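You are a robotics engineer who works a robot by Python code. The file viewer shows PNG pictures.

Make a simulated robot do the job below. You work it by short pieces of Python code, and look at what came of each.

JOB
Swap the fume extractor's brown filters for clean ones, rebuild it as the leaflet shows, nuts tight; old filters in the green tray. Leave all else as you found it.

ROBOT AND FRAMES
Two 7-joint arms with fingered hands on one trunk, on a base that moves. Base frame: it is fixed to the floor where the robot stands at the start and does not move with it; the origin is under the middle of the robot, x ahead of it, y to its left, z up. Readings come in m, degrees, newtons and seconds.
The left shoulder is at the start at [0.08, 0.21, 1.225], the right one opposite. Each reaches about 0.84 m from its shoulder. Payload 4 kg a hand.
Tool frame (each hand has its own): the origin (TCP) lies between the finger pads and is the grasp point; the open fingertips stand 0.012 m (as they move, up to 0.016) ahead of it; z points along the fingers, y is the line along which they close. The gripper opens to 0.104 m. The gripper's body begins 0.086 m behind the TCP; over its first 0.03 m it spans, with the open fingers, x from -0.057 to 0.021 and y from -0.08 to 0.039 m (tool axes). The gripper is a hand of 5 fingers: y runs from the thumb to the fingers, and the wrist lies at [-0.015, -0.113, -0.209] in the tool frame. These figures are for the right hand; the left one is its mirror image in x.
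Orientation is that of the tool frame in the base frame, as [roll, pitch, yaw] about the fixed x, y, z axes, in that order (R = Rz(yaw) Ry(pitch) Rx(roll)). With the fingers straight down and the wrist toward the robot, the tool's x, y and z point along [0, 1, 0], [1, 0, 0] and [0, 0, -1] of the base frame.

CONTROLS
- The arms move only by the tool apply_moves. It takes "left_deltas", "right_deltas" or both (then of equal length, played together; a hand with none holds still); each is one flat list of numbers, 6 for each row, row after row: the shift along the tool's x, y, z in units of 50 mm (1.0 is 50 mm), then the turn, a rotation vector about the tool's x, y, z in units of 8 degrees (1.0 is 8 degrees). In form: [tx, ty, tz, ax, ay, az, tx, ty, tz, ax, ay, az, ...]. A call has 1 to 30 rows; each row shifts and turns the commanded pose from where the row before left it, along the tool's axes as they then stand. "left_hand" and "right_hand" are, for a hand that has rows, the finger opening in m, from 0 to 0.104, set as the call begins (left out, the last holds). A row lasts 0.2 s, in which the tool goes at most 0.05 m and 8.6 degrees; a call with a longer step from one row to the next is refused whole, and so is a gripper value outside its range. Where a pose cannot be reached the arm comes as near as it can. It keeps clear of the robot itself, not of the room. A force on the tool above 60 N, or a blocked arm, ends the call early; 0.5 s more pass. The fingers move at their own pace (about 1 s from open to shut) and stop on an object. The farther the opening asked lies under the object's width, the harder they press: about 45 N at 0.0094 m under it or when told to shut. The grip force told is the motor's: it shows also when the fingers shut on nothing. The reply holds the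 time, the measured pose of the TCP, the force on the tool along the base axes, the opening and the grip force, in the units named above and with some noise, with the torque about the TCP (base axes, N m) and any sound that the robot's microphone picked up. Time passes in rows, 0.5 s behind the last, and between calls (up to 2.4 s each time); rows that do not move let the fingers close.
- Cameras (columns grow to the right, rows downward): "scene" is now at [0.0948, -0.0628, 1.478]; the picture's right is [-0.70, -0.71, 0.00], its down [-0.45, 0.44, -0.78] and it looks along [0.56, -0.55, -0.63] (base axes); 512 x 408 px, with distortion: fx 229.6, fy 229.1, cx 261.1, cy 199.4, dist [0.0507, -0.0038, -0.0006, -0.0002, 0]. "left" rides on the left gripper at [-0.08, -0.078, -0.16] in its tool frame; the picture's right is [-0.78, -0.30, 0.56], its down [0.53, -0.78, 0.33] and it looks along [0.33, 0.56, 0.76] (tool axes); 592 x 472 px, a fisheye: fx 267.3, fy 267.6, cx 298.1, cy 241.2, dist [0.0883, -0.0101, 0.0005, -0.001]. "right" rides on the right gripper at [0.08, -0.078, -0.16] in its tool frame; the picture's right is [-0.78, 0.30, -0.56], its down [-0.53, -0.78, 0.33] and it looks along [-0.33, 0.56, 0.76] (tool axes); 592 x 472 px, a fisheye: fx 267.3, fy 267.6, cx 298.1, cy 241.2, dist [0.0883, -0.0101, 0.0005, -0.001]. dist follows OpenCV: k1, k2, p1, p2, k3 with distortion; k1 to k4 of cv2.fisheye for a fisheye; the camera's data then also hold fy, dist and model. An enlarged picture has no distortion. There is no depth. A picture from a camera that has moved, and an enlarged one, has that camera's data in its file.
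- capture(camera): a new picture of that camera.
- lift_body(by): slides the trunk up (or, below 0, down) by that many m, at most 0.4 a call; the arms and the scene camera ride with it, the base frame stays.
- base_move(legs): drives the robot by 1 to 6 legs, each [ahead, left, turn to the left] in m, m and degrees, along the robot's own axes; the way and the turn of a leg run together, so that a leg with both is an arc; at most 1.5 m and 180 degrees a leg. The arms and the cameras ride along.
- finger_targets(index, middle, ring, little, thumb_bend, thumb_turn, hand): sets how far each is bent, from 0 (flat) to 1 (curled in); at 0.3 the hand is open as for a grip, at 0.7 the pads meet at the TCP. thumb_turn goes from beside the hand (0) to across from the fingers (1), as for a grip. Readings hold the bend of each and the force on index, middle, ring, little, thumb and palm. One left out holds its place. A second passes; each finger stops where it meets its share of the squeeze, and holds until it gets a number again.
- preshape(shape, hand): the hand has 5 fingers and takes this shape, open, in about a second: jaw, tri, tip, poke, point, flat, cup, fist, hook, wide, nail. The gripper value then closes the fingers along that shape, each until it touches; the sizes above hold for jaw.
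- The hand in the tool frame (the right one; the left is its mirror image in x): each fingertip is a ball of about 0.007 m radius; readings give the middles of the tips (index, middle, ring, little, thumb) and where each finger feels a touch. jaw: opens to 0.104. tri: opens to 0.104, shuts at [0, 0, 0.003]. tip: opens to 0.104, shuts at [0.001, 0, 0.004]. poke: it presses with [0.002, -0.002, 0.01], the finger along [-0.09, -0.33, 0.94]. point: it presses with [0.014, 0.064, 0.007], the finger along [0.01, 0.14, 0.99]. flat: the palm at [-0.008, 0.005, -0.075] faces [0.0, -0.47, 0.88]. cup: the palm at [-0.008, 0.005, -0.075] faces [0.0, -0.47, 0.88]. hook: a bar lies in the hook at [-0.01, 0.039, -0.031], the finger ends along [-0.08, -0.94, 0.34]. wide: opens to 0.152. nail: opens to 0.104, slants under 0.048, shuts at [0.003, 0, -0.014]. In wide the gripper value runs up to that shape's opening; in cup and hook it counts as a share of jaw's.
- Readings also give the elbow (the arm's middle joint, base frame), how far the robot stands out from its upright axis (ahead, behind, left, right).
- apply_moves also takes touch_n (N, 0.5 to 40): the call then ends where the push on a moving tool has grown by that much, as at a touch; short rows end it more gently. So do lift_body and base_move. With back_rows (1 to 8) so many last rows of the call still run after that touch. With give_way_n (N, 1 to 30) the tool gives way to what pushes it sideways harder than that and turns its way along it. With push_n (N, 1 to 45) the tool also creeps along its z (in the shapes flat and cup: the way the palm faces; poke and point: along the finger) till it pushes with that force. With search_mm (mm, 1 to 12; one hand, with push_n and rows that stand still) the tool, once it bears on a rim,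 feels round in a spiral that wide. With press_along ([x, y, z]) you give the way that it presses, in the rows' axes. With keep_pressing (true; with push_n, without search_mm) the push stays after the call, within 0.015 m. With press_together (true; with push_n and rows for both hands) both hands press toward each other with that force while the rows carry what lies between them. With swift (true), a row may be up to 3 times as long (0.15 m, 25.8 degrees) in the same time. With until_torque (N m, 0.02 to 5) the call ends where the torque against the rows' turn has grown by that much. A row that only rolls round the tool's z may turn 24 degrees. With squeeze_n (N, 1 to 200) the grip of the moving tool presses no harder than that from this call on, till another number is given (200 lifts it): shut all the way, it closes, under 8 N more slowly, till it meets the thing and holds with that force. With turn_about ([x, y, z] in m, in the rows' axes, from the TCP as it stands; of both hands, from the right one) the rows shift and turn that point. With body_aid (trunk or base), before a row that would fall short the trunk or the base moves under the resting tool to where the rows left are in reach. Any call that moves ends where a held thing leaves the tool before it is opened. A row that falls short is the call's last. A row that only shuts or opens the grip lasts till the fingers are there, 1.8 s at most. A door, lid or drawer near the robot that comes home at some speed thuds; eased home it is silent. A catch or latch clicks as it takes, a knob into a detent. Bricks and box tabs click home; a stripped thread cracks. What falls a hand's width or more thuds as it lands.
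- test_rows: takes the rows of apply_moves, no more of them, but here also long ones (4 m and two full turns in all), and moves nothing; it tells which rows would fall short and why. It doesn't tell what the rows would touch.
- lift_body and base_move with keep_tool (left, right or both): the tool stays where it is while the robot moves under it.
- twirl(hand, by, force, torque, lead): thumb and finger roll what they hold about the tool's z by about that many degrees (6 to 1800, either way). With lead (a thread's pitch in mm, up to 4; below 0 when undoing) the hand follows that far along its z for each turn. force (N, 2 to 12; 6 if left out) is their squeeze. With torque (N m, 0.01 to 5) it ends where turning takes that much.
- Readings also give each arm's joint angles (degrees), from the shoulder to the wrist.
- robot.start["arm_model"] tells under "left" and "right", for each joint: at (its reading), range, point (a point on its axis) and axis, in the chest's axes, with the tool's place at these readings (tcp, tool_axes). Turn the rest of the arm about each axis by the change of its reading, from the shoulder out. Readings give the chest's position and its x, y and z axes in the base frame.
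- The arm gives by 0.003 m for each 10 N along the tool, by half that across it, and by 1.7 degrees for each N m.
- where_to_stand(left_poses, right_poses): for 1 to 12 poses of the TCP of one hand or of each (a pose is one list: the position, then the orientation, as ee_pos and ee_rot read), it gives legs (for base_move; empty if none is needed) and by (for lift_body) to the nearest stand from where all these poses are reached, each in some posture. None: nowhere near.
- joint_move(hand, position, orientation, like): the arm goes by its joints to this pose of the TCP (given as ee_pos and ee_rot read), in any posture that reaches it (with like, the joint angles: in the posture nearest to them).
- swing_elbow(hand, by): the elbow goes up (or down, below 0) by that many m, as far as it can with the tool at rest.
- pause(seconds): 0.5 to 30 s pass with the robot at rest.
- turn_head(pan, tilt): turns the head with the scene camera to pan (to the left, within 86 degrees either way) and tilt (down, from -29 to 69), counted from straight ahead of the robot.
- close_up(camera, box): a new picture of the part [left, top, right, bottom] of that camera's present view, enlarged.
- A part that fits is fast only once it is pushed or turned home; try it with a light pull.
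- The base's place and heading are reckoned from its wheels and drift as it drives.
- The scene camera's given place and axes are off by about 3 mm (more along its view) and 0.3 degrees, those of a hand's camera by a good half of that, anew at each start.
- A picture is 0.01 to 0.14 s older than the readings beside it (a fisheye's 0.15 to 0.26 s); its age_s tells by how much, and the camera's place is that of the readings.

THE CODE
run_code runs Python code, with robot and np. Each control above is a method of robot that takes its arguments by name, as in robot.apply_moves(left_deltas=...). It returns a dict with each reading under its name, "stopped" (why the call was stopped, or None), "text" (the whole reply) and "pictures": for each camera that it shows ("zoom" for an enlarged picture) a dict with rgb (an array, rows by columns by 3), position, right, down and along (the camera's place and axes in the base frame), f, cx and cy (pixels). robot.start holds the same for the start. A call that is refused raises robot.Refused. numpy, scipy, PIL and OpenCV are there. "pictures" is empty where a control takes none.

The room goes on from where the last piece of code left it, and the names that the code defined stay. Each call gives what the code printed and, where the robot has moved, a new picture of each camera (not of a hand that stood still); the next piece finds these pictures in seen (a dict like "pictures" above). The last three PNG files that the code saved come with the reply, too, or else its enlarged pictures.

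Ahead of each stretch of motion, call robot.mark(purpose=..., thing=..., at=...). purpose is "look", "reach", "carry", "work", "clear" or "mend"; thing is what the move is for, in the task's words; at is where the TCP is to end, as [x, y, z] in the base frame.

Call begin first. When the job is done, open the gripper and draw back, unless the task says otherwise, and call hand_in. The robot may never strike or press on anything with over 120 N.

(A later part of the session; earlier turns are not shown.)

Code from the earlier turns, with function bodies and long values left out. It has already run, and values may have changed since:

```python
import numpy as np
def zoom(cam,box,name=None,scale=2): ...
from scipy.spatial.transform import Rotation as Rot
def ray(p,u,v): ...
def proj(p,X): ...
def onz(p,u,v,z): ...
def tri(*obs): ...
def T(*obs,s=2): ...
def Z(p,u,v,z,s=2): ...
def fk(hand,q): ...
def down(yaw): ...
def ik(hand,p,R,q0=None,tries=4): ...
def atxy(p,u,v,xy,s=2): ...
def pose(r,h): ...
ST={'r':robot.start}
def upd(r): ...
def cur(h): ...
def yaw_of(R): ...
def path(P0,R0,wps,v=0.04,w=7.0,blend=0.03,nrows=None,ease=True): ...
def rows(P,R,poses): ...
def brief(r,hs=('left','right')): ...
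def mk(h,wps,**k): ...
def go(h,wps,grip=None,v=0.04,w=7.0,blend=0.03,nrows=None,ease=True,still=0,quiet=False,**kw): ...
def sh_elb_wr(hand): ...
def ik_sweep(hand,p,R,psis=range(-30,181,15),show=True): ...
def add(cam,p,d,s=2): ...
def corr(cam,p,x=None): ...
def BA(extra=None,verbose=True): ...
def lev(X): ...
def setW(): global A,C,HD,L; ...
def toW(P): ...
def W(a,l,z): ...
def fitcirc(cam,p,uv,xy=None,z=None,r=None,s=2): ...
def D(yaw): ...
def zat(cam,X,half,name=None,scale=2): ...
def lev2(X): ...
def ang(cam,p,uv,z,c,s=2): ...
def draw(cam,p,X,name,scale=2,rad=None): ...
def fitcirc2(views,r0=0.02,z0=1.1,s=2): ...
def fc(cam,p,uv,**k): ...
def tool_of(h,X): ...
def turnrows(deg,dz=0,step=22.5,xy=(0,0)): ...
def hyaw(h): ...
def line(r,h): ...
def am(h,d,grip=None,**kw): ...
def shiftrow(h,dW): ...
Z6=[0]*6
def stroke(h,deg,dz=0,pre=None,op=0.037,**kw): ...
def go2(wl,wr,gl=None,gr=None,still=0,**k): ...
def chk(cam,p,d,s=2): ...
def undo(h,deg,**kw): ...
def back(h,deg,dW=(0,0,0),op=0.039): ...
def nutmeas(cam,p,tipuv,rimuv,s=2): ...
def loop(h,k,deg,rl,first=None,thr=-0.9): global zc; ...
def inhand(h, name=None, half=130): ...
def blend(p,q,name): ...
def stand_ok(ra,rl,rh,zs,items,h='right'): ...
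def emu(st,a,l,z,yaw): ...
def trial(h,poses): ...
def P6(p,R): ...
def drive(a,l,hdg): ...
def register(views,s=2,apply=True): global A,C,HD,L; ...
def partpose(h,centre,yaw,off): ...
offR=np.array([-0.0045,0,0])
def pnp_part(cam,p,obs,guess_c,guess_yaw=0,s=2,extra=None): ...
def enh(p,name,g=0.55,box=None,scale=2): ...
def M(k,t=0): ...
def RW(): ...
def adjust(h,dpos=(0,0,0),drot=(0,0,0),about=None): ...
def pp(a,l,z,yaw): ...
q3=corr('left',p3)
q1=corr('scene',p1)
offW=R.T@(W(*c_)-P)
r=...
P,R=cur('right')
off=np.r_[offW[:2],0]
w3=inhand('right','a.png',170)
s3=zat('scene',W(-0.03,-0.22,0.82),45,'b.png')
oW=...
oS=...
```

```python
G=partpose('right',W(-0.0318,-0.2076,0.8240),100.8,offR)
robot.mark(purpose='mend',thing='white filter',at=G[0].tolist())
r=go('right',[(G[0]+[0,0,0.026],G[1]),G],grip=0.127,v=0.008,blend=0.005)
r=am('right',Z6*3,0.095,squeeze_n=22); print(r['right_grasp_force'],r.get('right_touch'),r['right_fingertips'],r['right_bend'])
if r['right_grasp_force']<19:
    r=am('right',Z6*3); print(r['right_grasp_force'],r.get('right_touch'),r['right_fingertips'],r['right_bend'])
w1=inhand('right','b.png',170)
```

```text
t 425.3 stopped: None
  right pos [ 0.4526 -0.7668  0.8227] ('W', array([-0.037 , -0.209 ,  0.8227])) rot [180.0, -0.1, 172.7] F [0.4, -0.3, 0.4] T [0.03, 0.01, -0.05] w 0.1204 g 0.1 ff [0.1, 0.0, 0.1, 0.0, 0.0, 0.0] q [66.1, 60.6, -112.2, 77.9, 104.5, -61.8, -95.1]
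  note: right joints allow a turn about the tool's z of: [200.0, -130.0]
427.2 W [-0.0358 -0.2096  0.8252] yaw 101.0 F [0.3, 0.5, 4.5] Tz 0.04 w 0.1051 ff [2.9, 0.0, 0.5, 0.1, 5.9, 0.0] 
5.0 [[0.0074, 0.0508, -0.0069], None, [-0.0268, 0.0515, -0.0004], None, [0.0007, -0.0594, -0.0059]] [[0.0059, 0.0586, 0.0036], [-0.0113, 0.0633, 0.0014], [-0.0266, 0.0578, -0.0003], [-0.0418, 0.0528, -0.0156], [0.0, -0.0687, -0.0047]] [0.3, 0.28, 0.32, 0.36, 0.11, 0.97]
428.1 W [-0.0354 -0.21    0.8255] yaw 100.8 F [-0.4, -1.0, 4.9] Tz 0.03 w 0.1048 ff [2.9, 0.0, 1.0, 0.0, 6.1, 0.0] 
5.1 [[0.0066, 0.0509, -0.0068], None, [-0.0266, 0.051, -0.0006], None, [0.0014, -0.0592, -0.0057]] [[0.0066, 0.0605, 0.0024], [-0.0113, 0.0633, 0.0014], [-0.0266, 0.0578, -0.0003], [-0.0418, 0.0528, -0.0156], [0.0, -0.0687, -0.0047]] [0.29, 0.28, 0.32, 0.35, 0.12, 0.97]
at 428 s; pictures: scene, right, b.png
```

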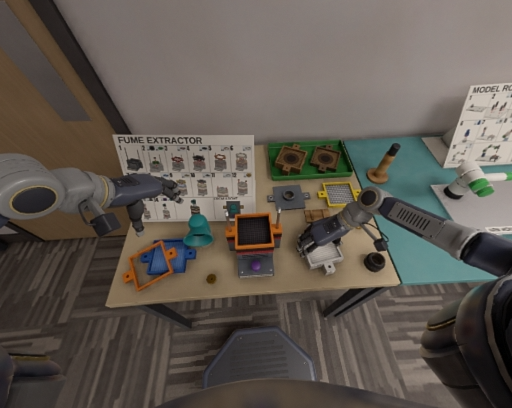

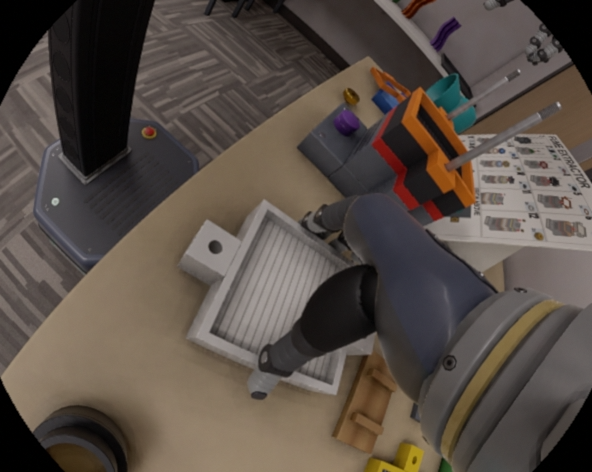

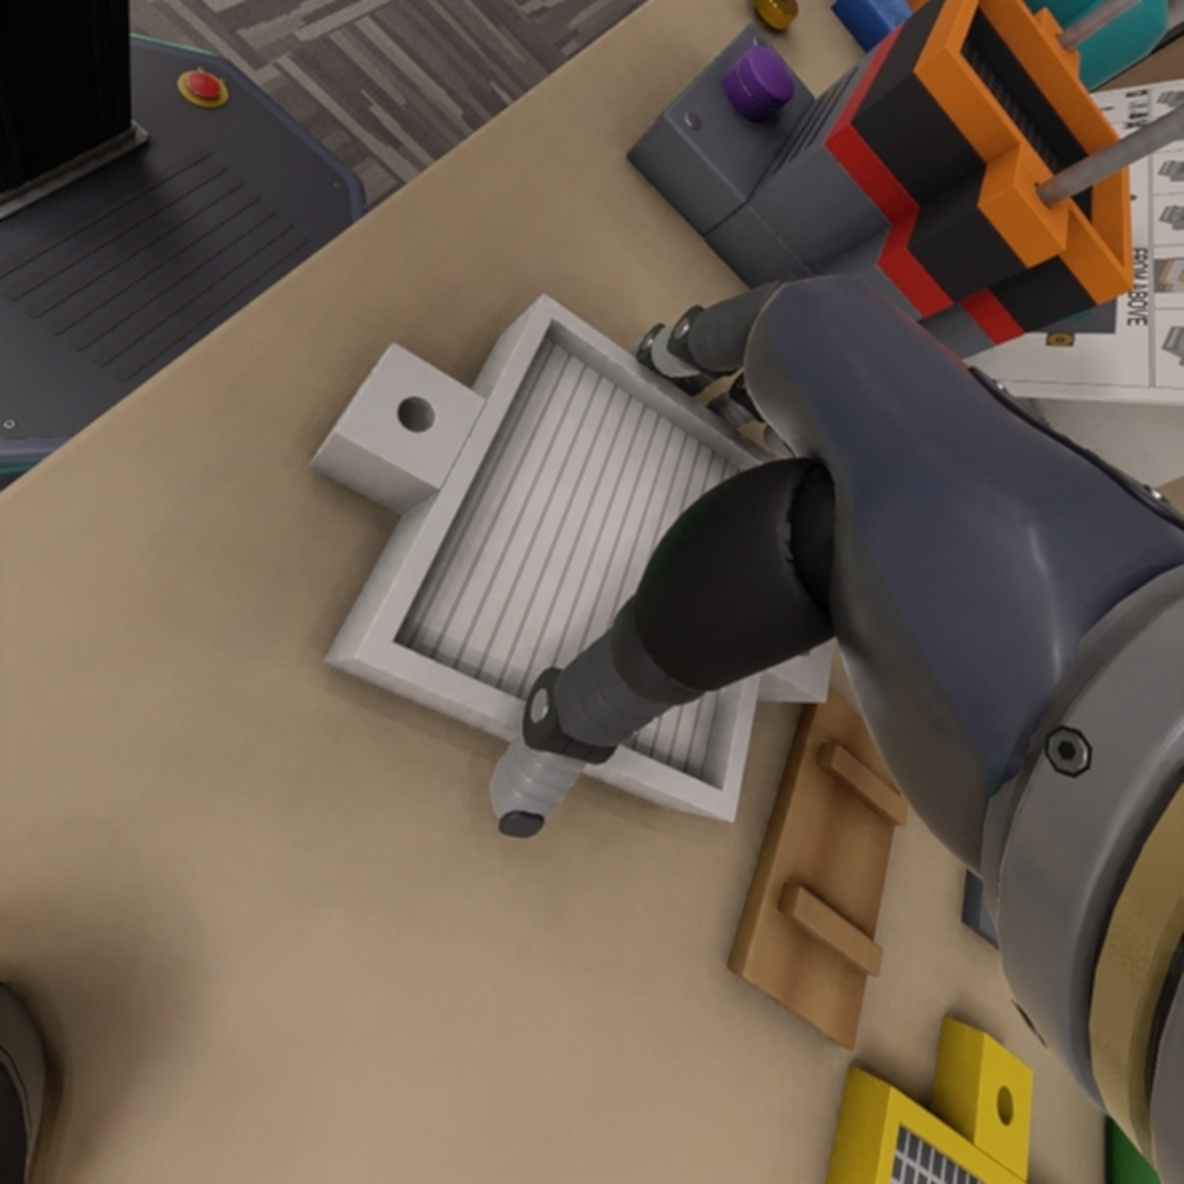

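```python
P,R=cur('right')
r=upd(robot.preshape(shape='wide',hand='right')); print(r['right_fingertips'],r['right_bend'],r['right_gripper_width'])
P,R=cur('right'); print(toW(P))
w2=inhand('right','a.png',170)
```

```text
[[0.006, 0.0695, -0.0019], [-0.0112, 0.0728, -0.0057], [-0.0268, 0.0695, -0.0056], [-0.0437, 0.0628, -0.0243], [-0.0005, -0.0769, -0.0067]] [0.23, 0.22, 0.24, 0.22, 0.05, 0.99] 0.1126
[-0.0351 -0.21    0.8235]
at 429 s; pictures: scene, right, a.png
```

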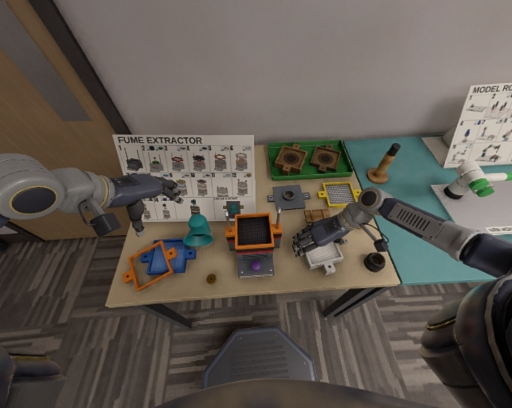

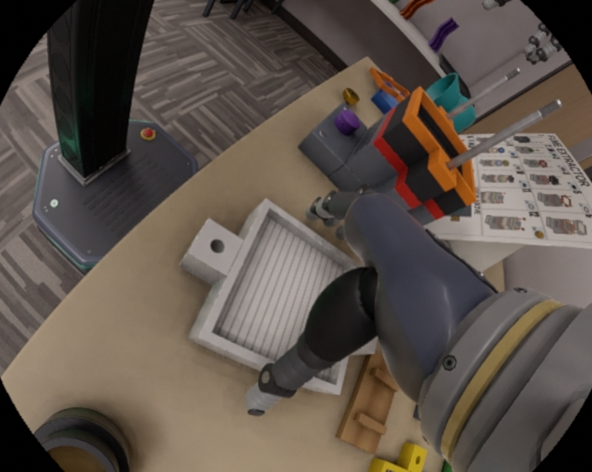

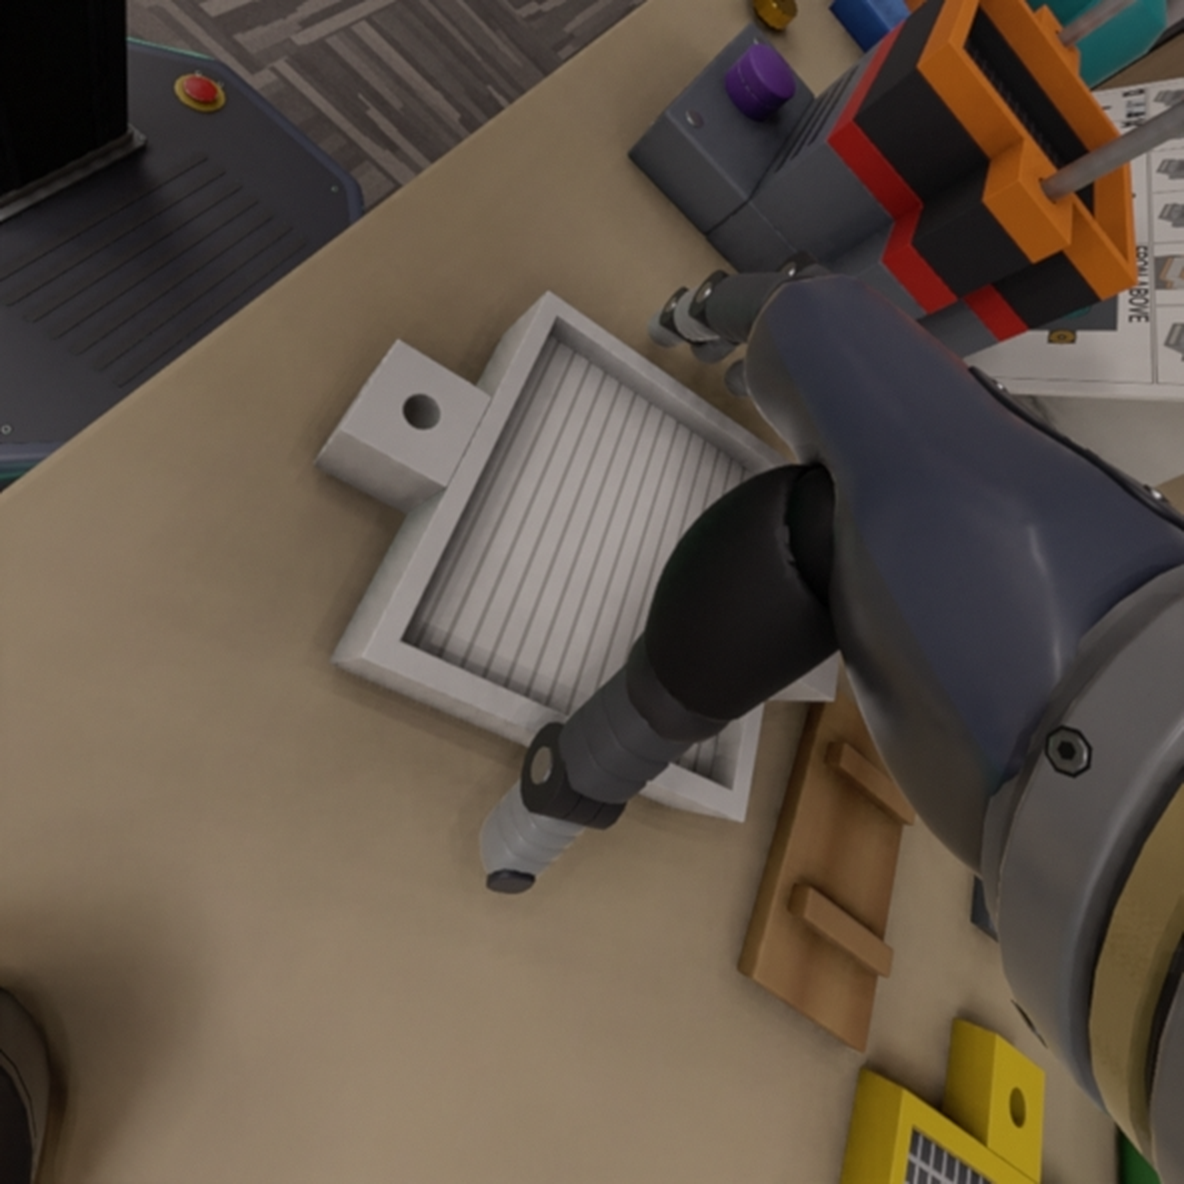

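```python
oW=[(M('hL'),(421,411)),(M('BL'),(548,291)),(M('FL'),(360,655)),(M('FR'),(743,822)),(M('eLB'),(398,340)),(M('eLF'),(341,429)),(M('iLB'),(492,397)),(M('iLF'),(445,488)),(M('eRF'),(835,701))]
c_,e_,res=pnp_part('right',w2,oW,(-0.036,-0.216,0.832),102); P,R=cur('right'); print(c_,e_,res,R.T@(W(*c_)-P))
G=partpose('right',W(c_[0],c_[1],0.8265),e_[2],np.array([-0.004,0.0005,0]))
print(toW(G[0]))
r=go('right',[G],grip=0.127,v=0.004,still=3); print(r['right_fingertips'],r['right_bend'],r['right_gripper_width'])
```

```text
[-0.0303 -0.2123  0.8299] [ -0.9136  -0.3478 100.9217] [0.18 0.09 0.13 0.11 0.16 0.31 0.19 0.23 0.07] [-0.0043 -0.0031 -0.0064]
[-0.0342 -0.2136  0.8265]
t 430.6 stopped: None
  right pos [ 0.454  -0.7701  0.8252] ('W', array([-0.0347, -0.2117,  0.8252])) rot [-180.0, 0.0, 172.8] F [-0.5, 0.2, 0.2] T [0.02, -0.02, 0.0] w 0.1273 g 0.0 ff [0.0, 0.0, 0.0, 0.0, 0.1, 0.0] q [66.4, 60.8, -111.9, 77.9, 104.7, -62.4, -95.6]
  note: right joints allow a turn about the tool's z of: [200.0, -130.0]
[[0.0058, 0.0689, -0.0041], [-0.0115, 0.0705, -0.0032], [-0.0263, 0.0709, -0.0071], [-0.0426, 0.0676, -0.0274], [0.0002, -0.0712, -0.0037]] [0.24, 0.24, 0.22, 0.15, 0.0, 1.0] 0.1273
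at 431 s; pictures: scene, right
```

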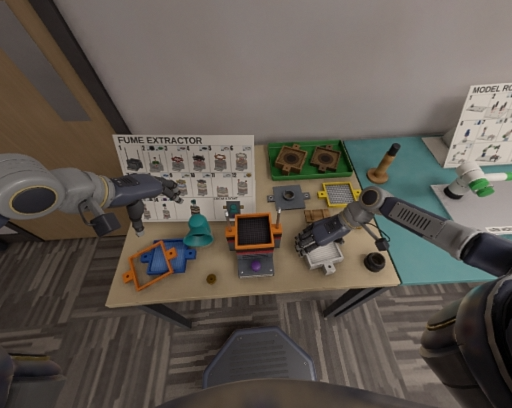

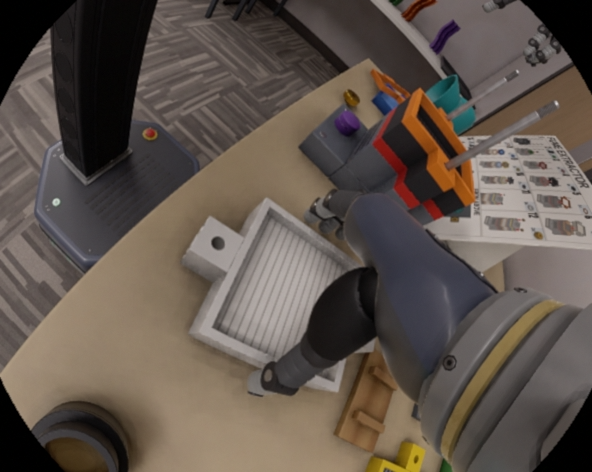

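```python
r=am('right',shiftrow('right',(0.0004,-0.0022,0.0012))+Z6)
r=am('right',Z6*2,0.095,squeeze_n=20); print(r['right_grasp_force'],r.get('right_touch'),r['right_fingertips'],r['right_bend'])
w1=inhand('right','b.png',170)
```

```text
431.5 W [-0.0344 -0.2159  0.8272] yaw 101.1 F [0.4, -0.5, -1.4] Tz -0.02 w 0.1275 ff [0.0, 0.0, 0.0, 0.0, 0.0, 0.0] 
432.6 W [-0.0347 -0.2151  0.83  ] yaw 101.0 F [0.4, -1.1, 4.4] Tz 0.02 w 0.1043 ff [13.7, 4.1, 3.1, 0.0, 22.1, 0.0] 
20.1 [[0.006, 0.0544, -0.0027], [-0.0114, 0.0538, 0.0033], [-0.0267, 0.0535, 0.0008], None, [0.0005, -0.0559, -0.0032]] [[0.0056, 0.0614, 0.0014], [-0.0106, 0.059, 0.0044], [-0.0272, 0.0593, -0.0012], [-0.0426, 0.0539, -0.0177], [0.0, -0.0625, 0.0012]] [0.28, 0.3, 0.31, 0.34, 0.33, 0.97]
at 433 s; pictures: scene, right, b.png
```

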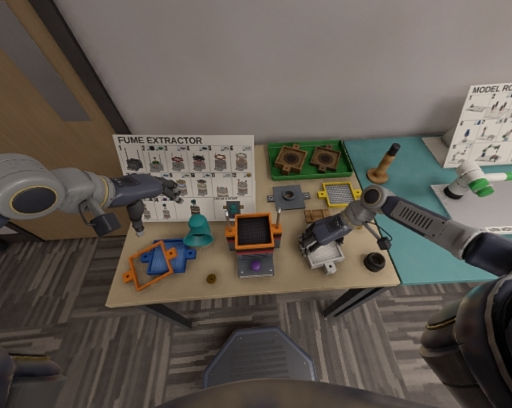

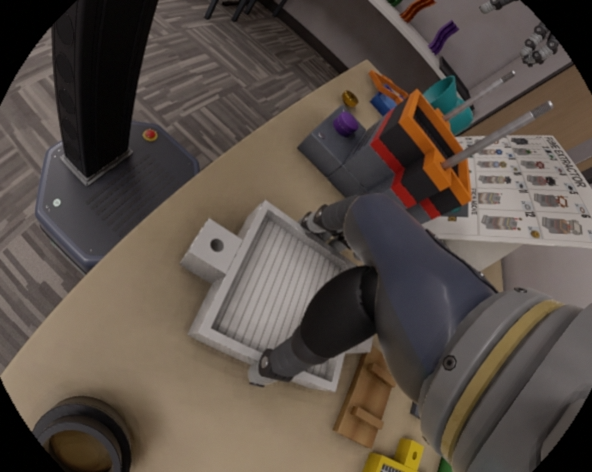

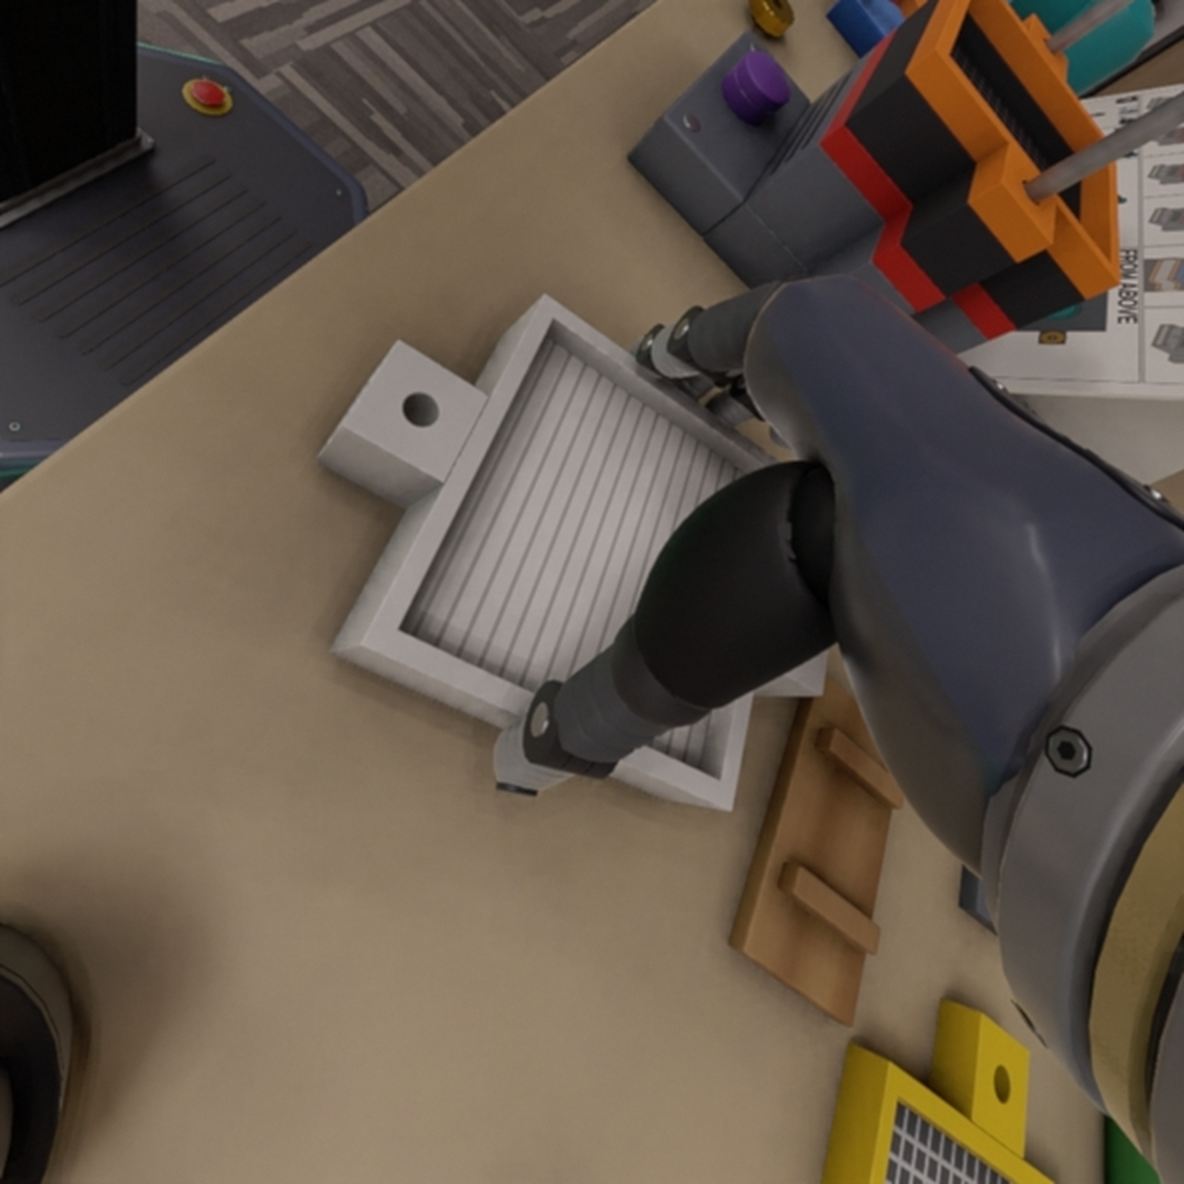

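```python
robot.mark(purpose='carry',thing='white filter',at=W(0,0.004,0.949).tolist())
oW=[(M('hL'),(420,409)),(M('BL'),(545,294)),(M('FL'),(362,646)),(M('FR'),(731,811)),(M('eLB'),(398,340)),(M('eLF'),(342,425)),(M('iLB'),(488,395)),(M('iLF'),(443,483)),(M('eRF'),(821,695))]
c_,e_,res=pnp_part('right',w1,oW,(-0.036,-0.216,0.832),102); P,R=cur('right'); offW=R.T@(W(*c_)-P); print(c_,e_,res,offW)
WREF=(P,R,c_,e_)
r=am('right',[0,0,-0.04,0,0,0]*2+[0,0,-0.07,0,0,0]*3+Z6); print(r['right_grasp_force'],r.get('right_touch'),r['right_mean force'] if 'right_mean force' in r else '')
w2=inhand('right','a.png',170)
```

```text
[-0.0296 -0.2162  0.8311] [ -0.0352   0.3058 101.0632] [0.14 0.48 0.49 0.11 0.28 0.23 0.6  0.33 0.07] [-0.0048 -0.0021 -0.0011]
434.1 W [-0.0353 -0.2147  0.8413] yaw 101.1 F [0.4, 0.1, -1.2] Tz 0.0 w 0.1039 ff [12.7, 4.3, 3.3, 0.0, 20.3, 0.0] 
20.3 [[0.0063, 0.0535, -0.0023], [-0.0106, 0.0534, 0.0035], [-0.0272, 0.054, -0.0003], None, [-0.0001, -0.0555, -0.0028]]
at 434 s; pictures: scene, right, a.png
```

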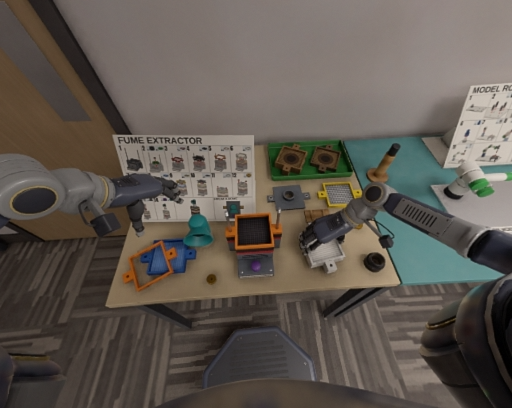

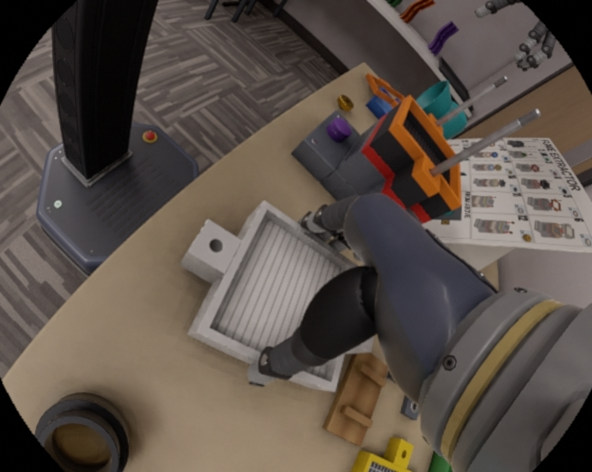

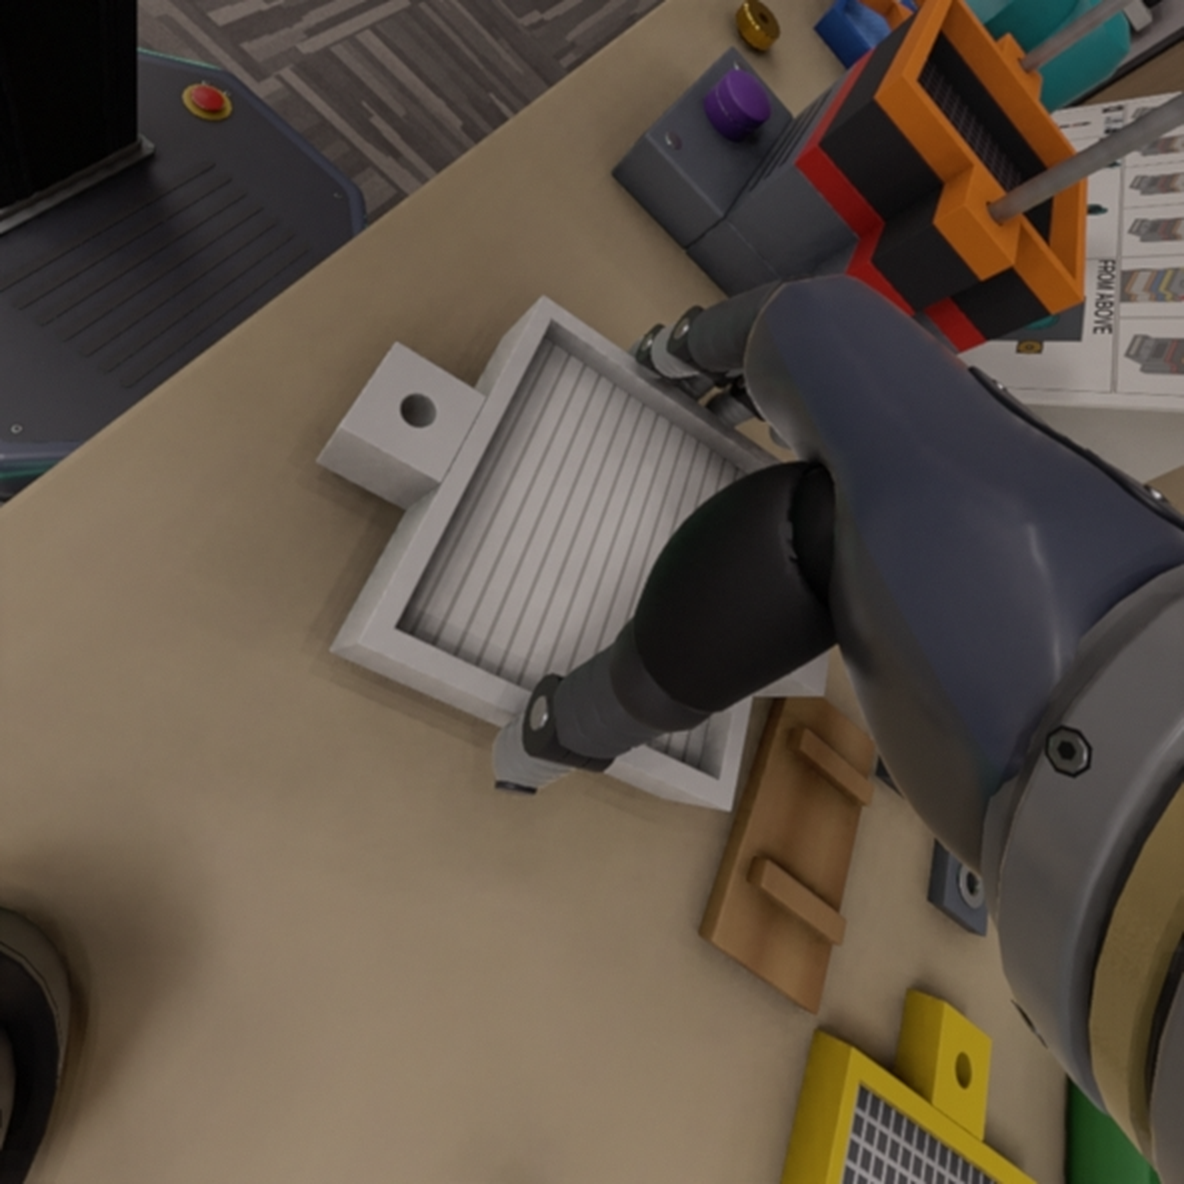

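```python
P,R=cur('right'); off=np.r_[offW[:2],0]
wp=[(P+[0,0,0.06],R),partpose('right',W(-0.02,-0.205,1.03),45,off),partpose('right',W(-0.005,-0.155,1.08),15,off),partpose('right',W(0,0,1.077),0,off),partpose('right',W(0,0,1.0635),0,off)]
d=mk('right',wp,v=0.028,blend=0.02); t=robot.test_rows(right_deltas=d)['text']; print(len(d)//6,t[:200])
if 'every row' in t:
    r=go('right',wp,v=0.028,blend=0.02); print(r.get('right_touch'))
    w2=inhand('right','a.png',150); l2=zat('left',W(0,0,1.04),85,'b.png'); s2=zat('scene',W(0,0,1.03),50,'c.png')
```

```text
22 every row is in reach
right fingertips at the last pose, as now bent (base frame): [[0.615, -0.589, 1.062], [0.608, -0.605, 1.06], [0.603, -0.62, 1.064], [0.593, -0.634, 1.082], [0.497, -0.557, 1.063]
t 439.6 stopped: None
  right pos [ 0.5564 -0.576   1.0636] ('W', array([0.0017, 0.0047, 1.0636])) rot [180.0, 0.2, 72.1] F [-0.6, 0.4, -1.6] T [-0.02, -0.02, -0.02] w 0.1045 g 20.2 ff [9.3, 5.9, 3.7, 0.0, 18.7, 0.0] q [17.3, 90.4, -95.9, 113.4, 51.3, -90.0, 99.0]
  note: right joints allow a turn about the tool's z of: [90.0, -240.0]
[[0.0064, 0.0542, -0.0017], [-0.0111, 0.0549, 0.0042], [-0.0276, 0.0558, -0.0009], None, [0.0006, -0.0543, -0.0015]]
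at 440 s; pictures: scene, right, a.png, b.png, c.png
```

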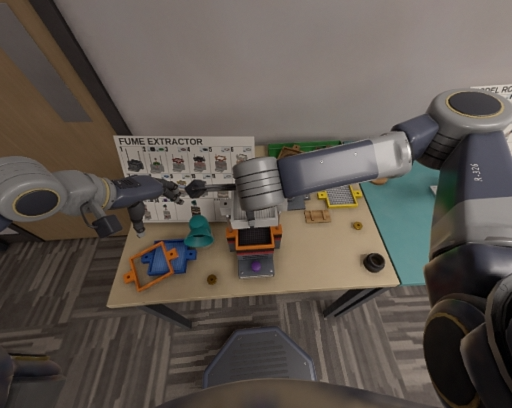

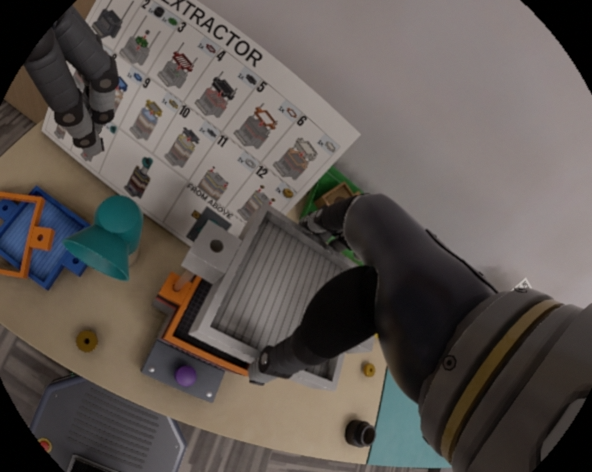

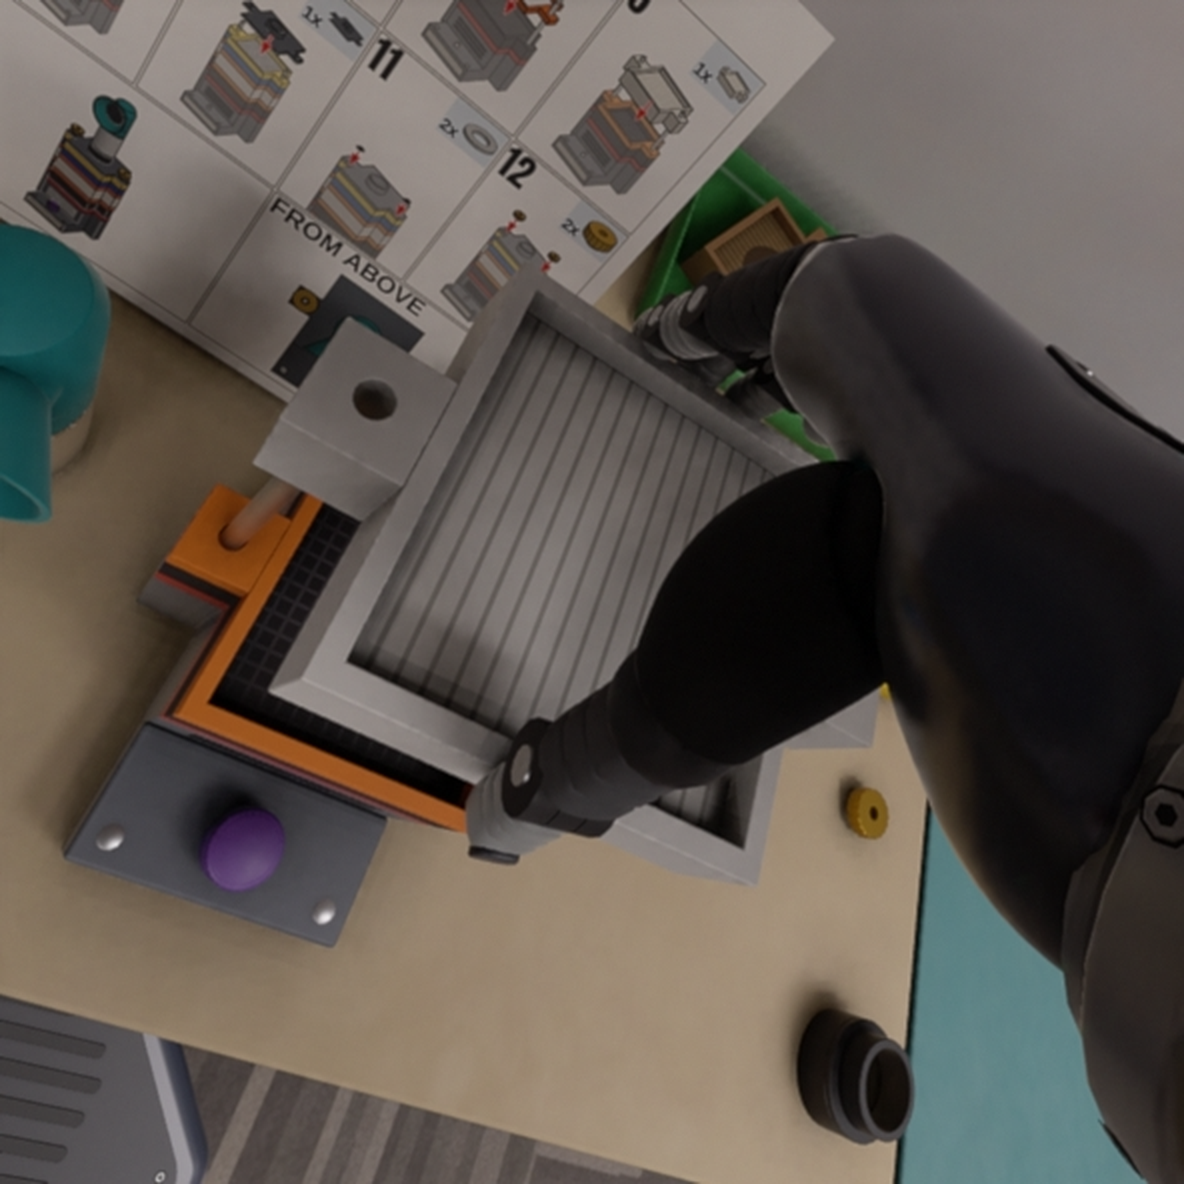

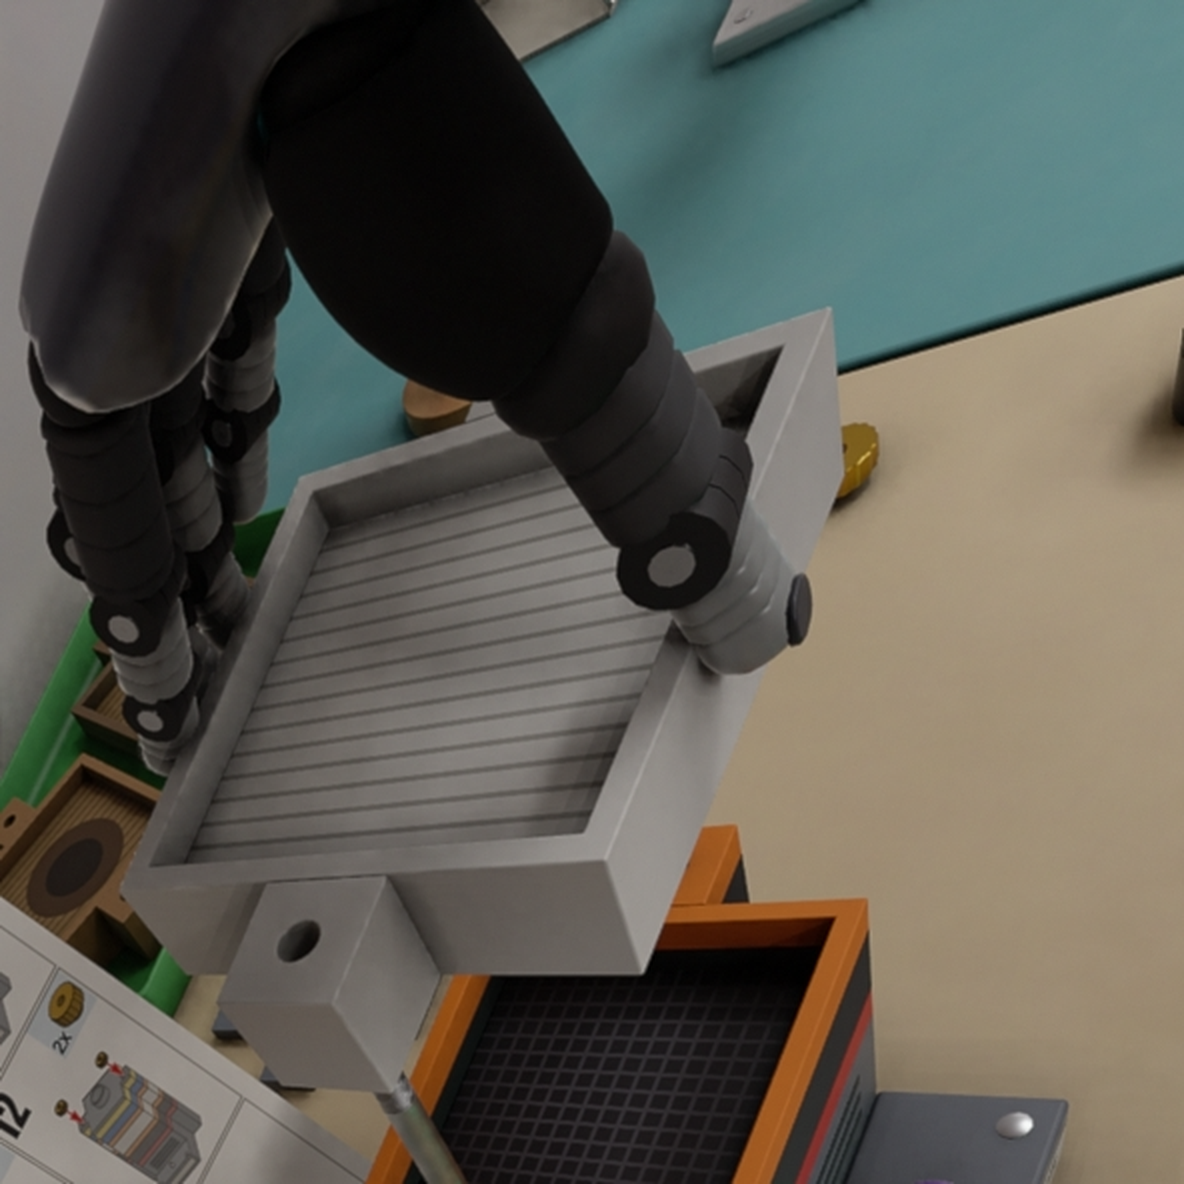

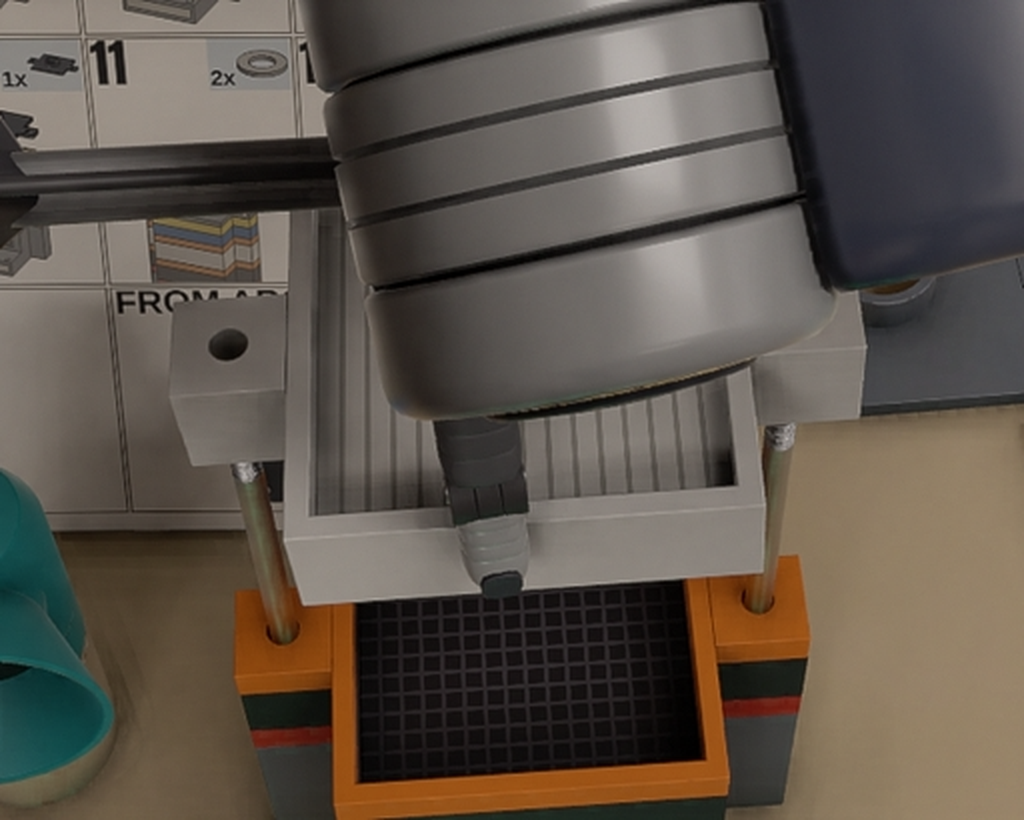

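```python
t_=0.032
oL=[(M('FL'),(607,862)),(M('FL',t_),(644,973)),(M('FR'),(829,308)),(M('BR'),(300,477)),(M('BL'),(122,887)),(M('hL'),(298,941)),(M('eLF'),(331,1003)),(M('eLB'),(219,1003)),(M('iLF'),(387,876)),(M('iLB'),(266,882)),(M('eLF',t_),(394,1090)),(M('iLF',t_),(442,974)),(M('BL',t_),(188,974))]
oS=[(M('FL'),(285,539)),(M('FR'),(764,504)),(M('FL',t_),(303,605)),(M('FR',t_),(762,570)),(M('hL'),(228,344)),(M('eLF'),(169,396)),(M('eLB'),(174,306)),(M('iLF'),(285,391)),(M('eLF',t_),(191,466)),(M('eRF'),(866,347)),(M('eRF',t_),(860,418))]
oR=[(M('hL'),(374,399)),(M('BL'),(530,267)),(M('FL'),(303,679)),(M('FR'),(757,885)),(M('eLB'),(348,316)),(M('eLF'),(282,420)),(M('iLB'),(457,383)),(M('iLF'),(401,487)),(M('eRF'),(872,746))]
def holes(c,e,t):
    Rm=Rot.from_euler('xyz',e,degrees=True).as_matrix()
    return [np.round((c+Rm@np.array(M(k,t)))*1000,1) for k in ('hL','hR')]
for nm,res in [('L',pnp_part('left',l2,oL,(0,0,1.064))),('S',pnp_part('scene',s2,oS,(0,0,1.064))),('R',pnp_part('right',w2,oR,(0,0,1.064))),('LS',pnp_part('left',l2,oL,(0,0,1.064),extra=[('scene',s2,oS)]))]:
    print(nm,res,holes(res[0],res[1],t_))
for nm,o in dict(L=[(q3,243,742),(q1,193,231)],R=[(q3,426,320),(q1,739,197)]).items():
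    x=T(*o); print(nm,toW(x[0])*1000,x[1])
q=corr('right',w2); print('rod foot by right cam',toW(Z(q,232,535,0.919))*1000); chk('right',w2,dict(scL=(110,837),scR=(324,913)))
```

```text
L (array([ 0.0033, -0.0022,  1.0649]), array([-2.8694,  0.1606, -0.3659]), array([0.57, 0.56, 0.03, 0.19, 0.7 , 0.24, 0.61, 0.67, 0.43, 0.36, 0.36,
       0.23, 0.17])) [array([   3.7,   65.1, 1029.5]), array([   2.8,  -72.6, 1036.4])]
S (array([ 0.0021, -0.0014,  1.0643]), array([-2.6396,  0.2506, -0.0459]), array([0.44, 0.29, 0.23, 0.44, 0.18, 0.45, 1.11, 0.48, 0.7 , 0.39, 0.5 ])) [array([   2. ,   66. , 1029.2]), array([   1.9,  -71.7, 1035.6])]
R (array([ 0.0016, -0.0016,  1.0637]), array([-3.1222,  0.2234, -0.3925]), array([0.43, 1.57, 0.62, 0.14, 0.63, 0.2 , 0.65, 0.53, 0.29])) [array([   1.9,   65.5, 1028. ]), array([   1. ,  -72.1, 1035.5])]
LS (array([ 0.0022, -0.0014,  1.0654]), array([-2.6083, -0.124 , -0.2051]), array([0.4 , 0.75, 0.96, 0.39, 0.66, 0.76, 1.26, 0.3 , 0.96, 0.78, 0.96,
       0.87, 0.3 , 0.7 , 0.41, 0.54, 0.17, 0.69, 0.43, 2.08, 1.2 , 0.72,
       0.63, 0.62])) [array([   2.5,   65.9, 1030.3]), array([   2. ,  -71.7, 1036.5])]
L [  -1.7192   68.5896 1027.6406] [0.0008, 0.0008]
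R [  -0.4569  -68.1842 1028.1576] [0.0005, 0.0005]
rod foot by right cam [ -0.6797  69.2356 919.    ]
scL [ 0.0402 -0.8502]
scR [-0.4712 -0.8546]
at 440 s; pictures: none, as the robot has not moved
```

```python
P1,R1=adjust('right',(-0.0028,0.0017,-0.0015),(3.2,-0.1,0.7),about=(0.002,-0.0015,1.0648))
print(toW(P1))
r=am('right',mk('right',[(P1,R1)],v=0.003,w=2,ease=False)); brief(r,('right',)); print(r['right_touch'])
w2=inhand('right','a.png',150); l2=zat('left',W(0,0,1.04),85,'b.png'); s2=zat('scene',W(0,0,1.03),50,'c.png')
```

```text
[-0.0012  0.0065  1.0624]
440.5 W [-0.0009  0.0046  1.0626] yaw 0.8 F [0.0, -0.5, -0.7] Tz 0.02 w 0.0988 ff [9.2, 6.0, 4.2, 0.0, 19.1, 0.0] 
t 440.5 stopped: None
  right pos [ 0.5539 -0.5753  1.0626] ('W', array([-0.0009,  0.0046,  1.0626])) rot [179.9, -3.4, 72.5] F [0.0, -0.5, -0.7] T [0.06, 0.01, 0.02] w 0.0988 g 19.9 ff [9.2, 6.0, 4.2, 0.0, 19.1, 0.0] q [20.0, 89.0, -95.7, 115.5, 49.3, -87.4, 99.8]
  note: right joints allow a turn about the tool's z of: [90.0, -240.0]
[[0.0061, 0.055, -0.0006], [-0.0106, 0.0545, 0.004], [-0.0275, 0.055, -0.0014], None, [0.0001, -0.0543, -0.002]]
at 440 s; pictures: scene, right, a.png, b.png, c.png
```

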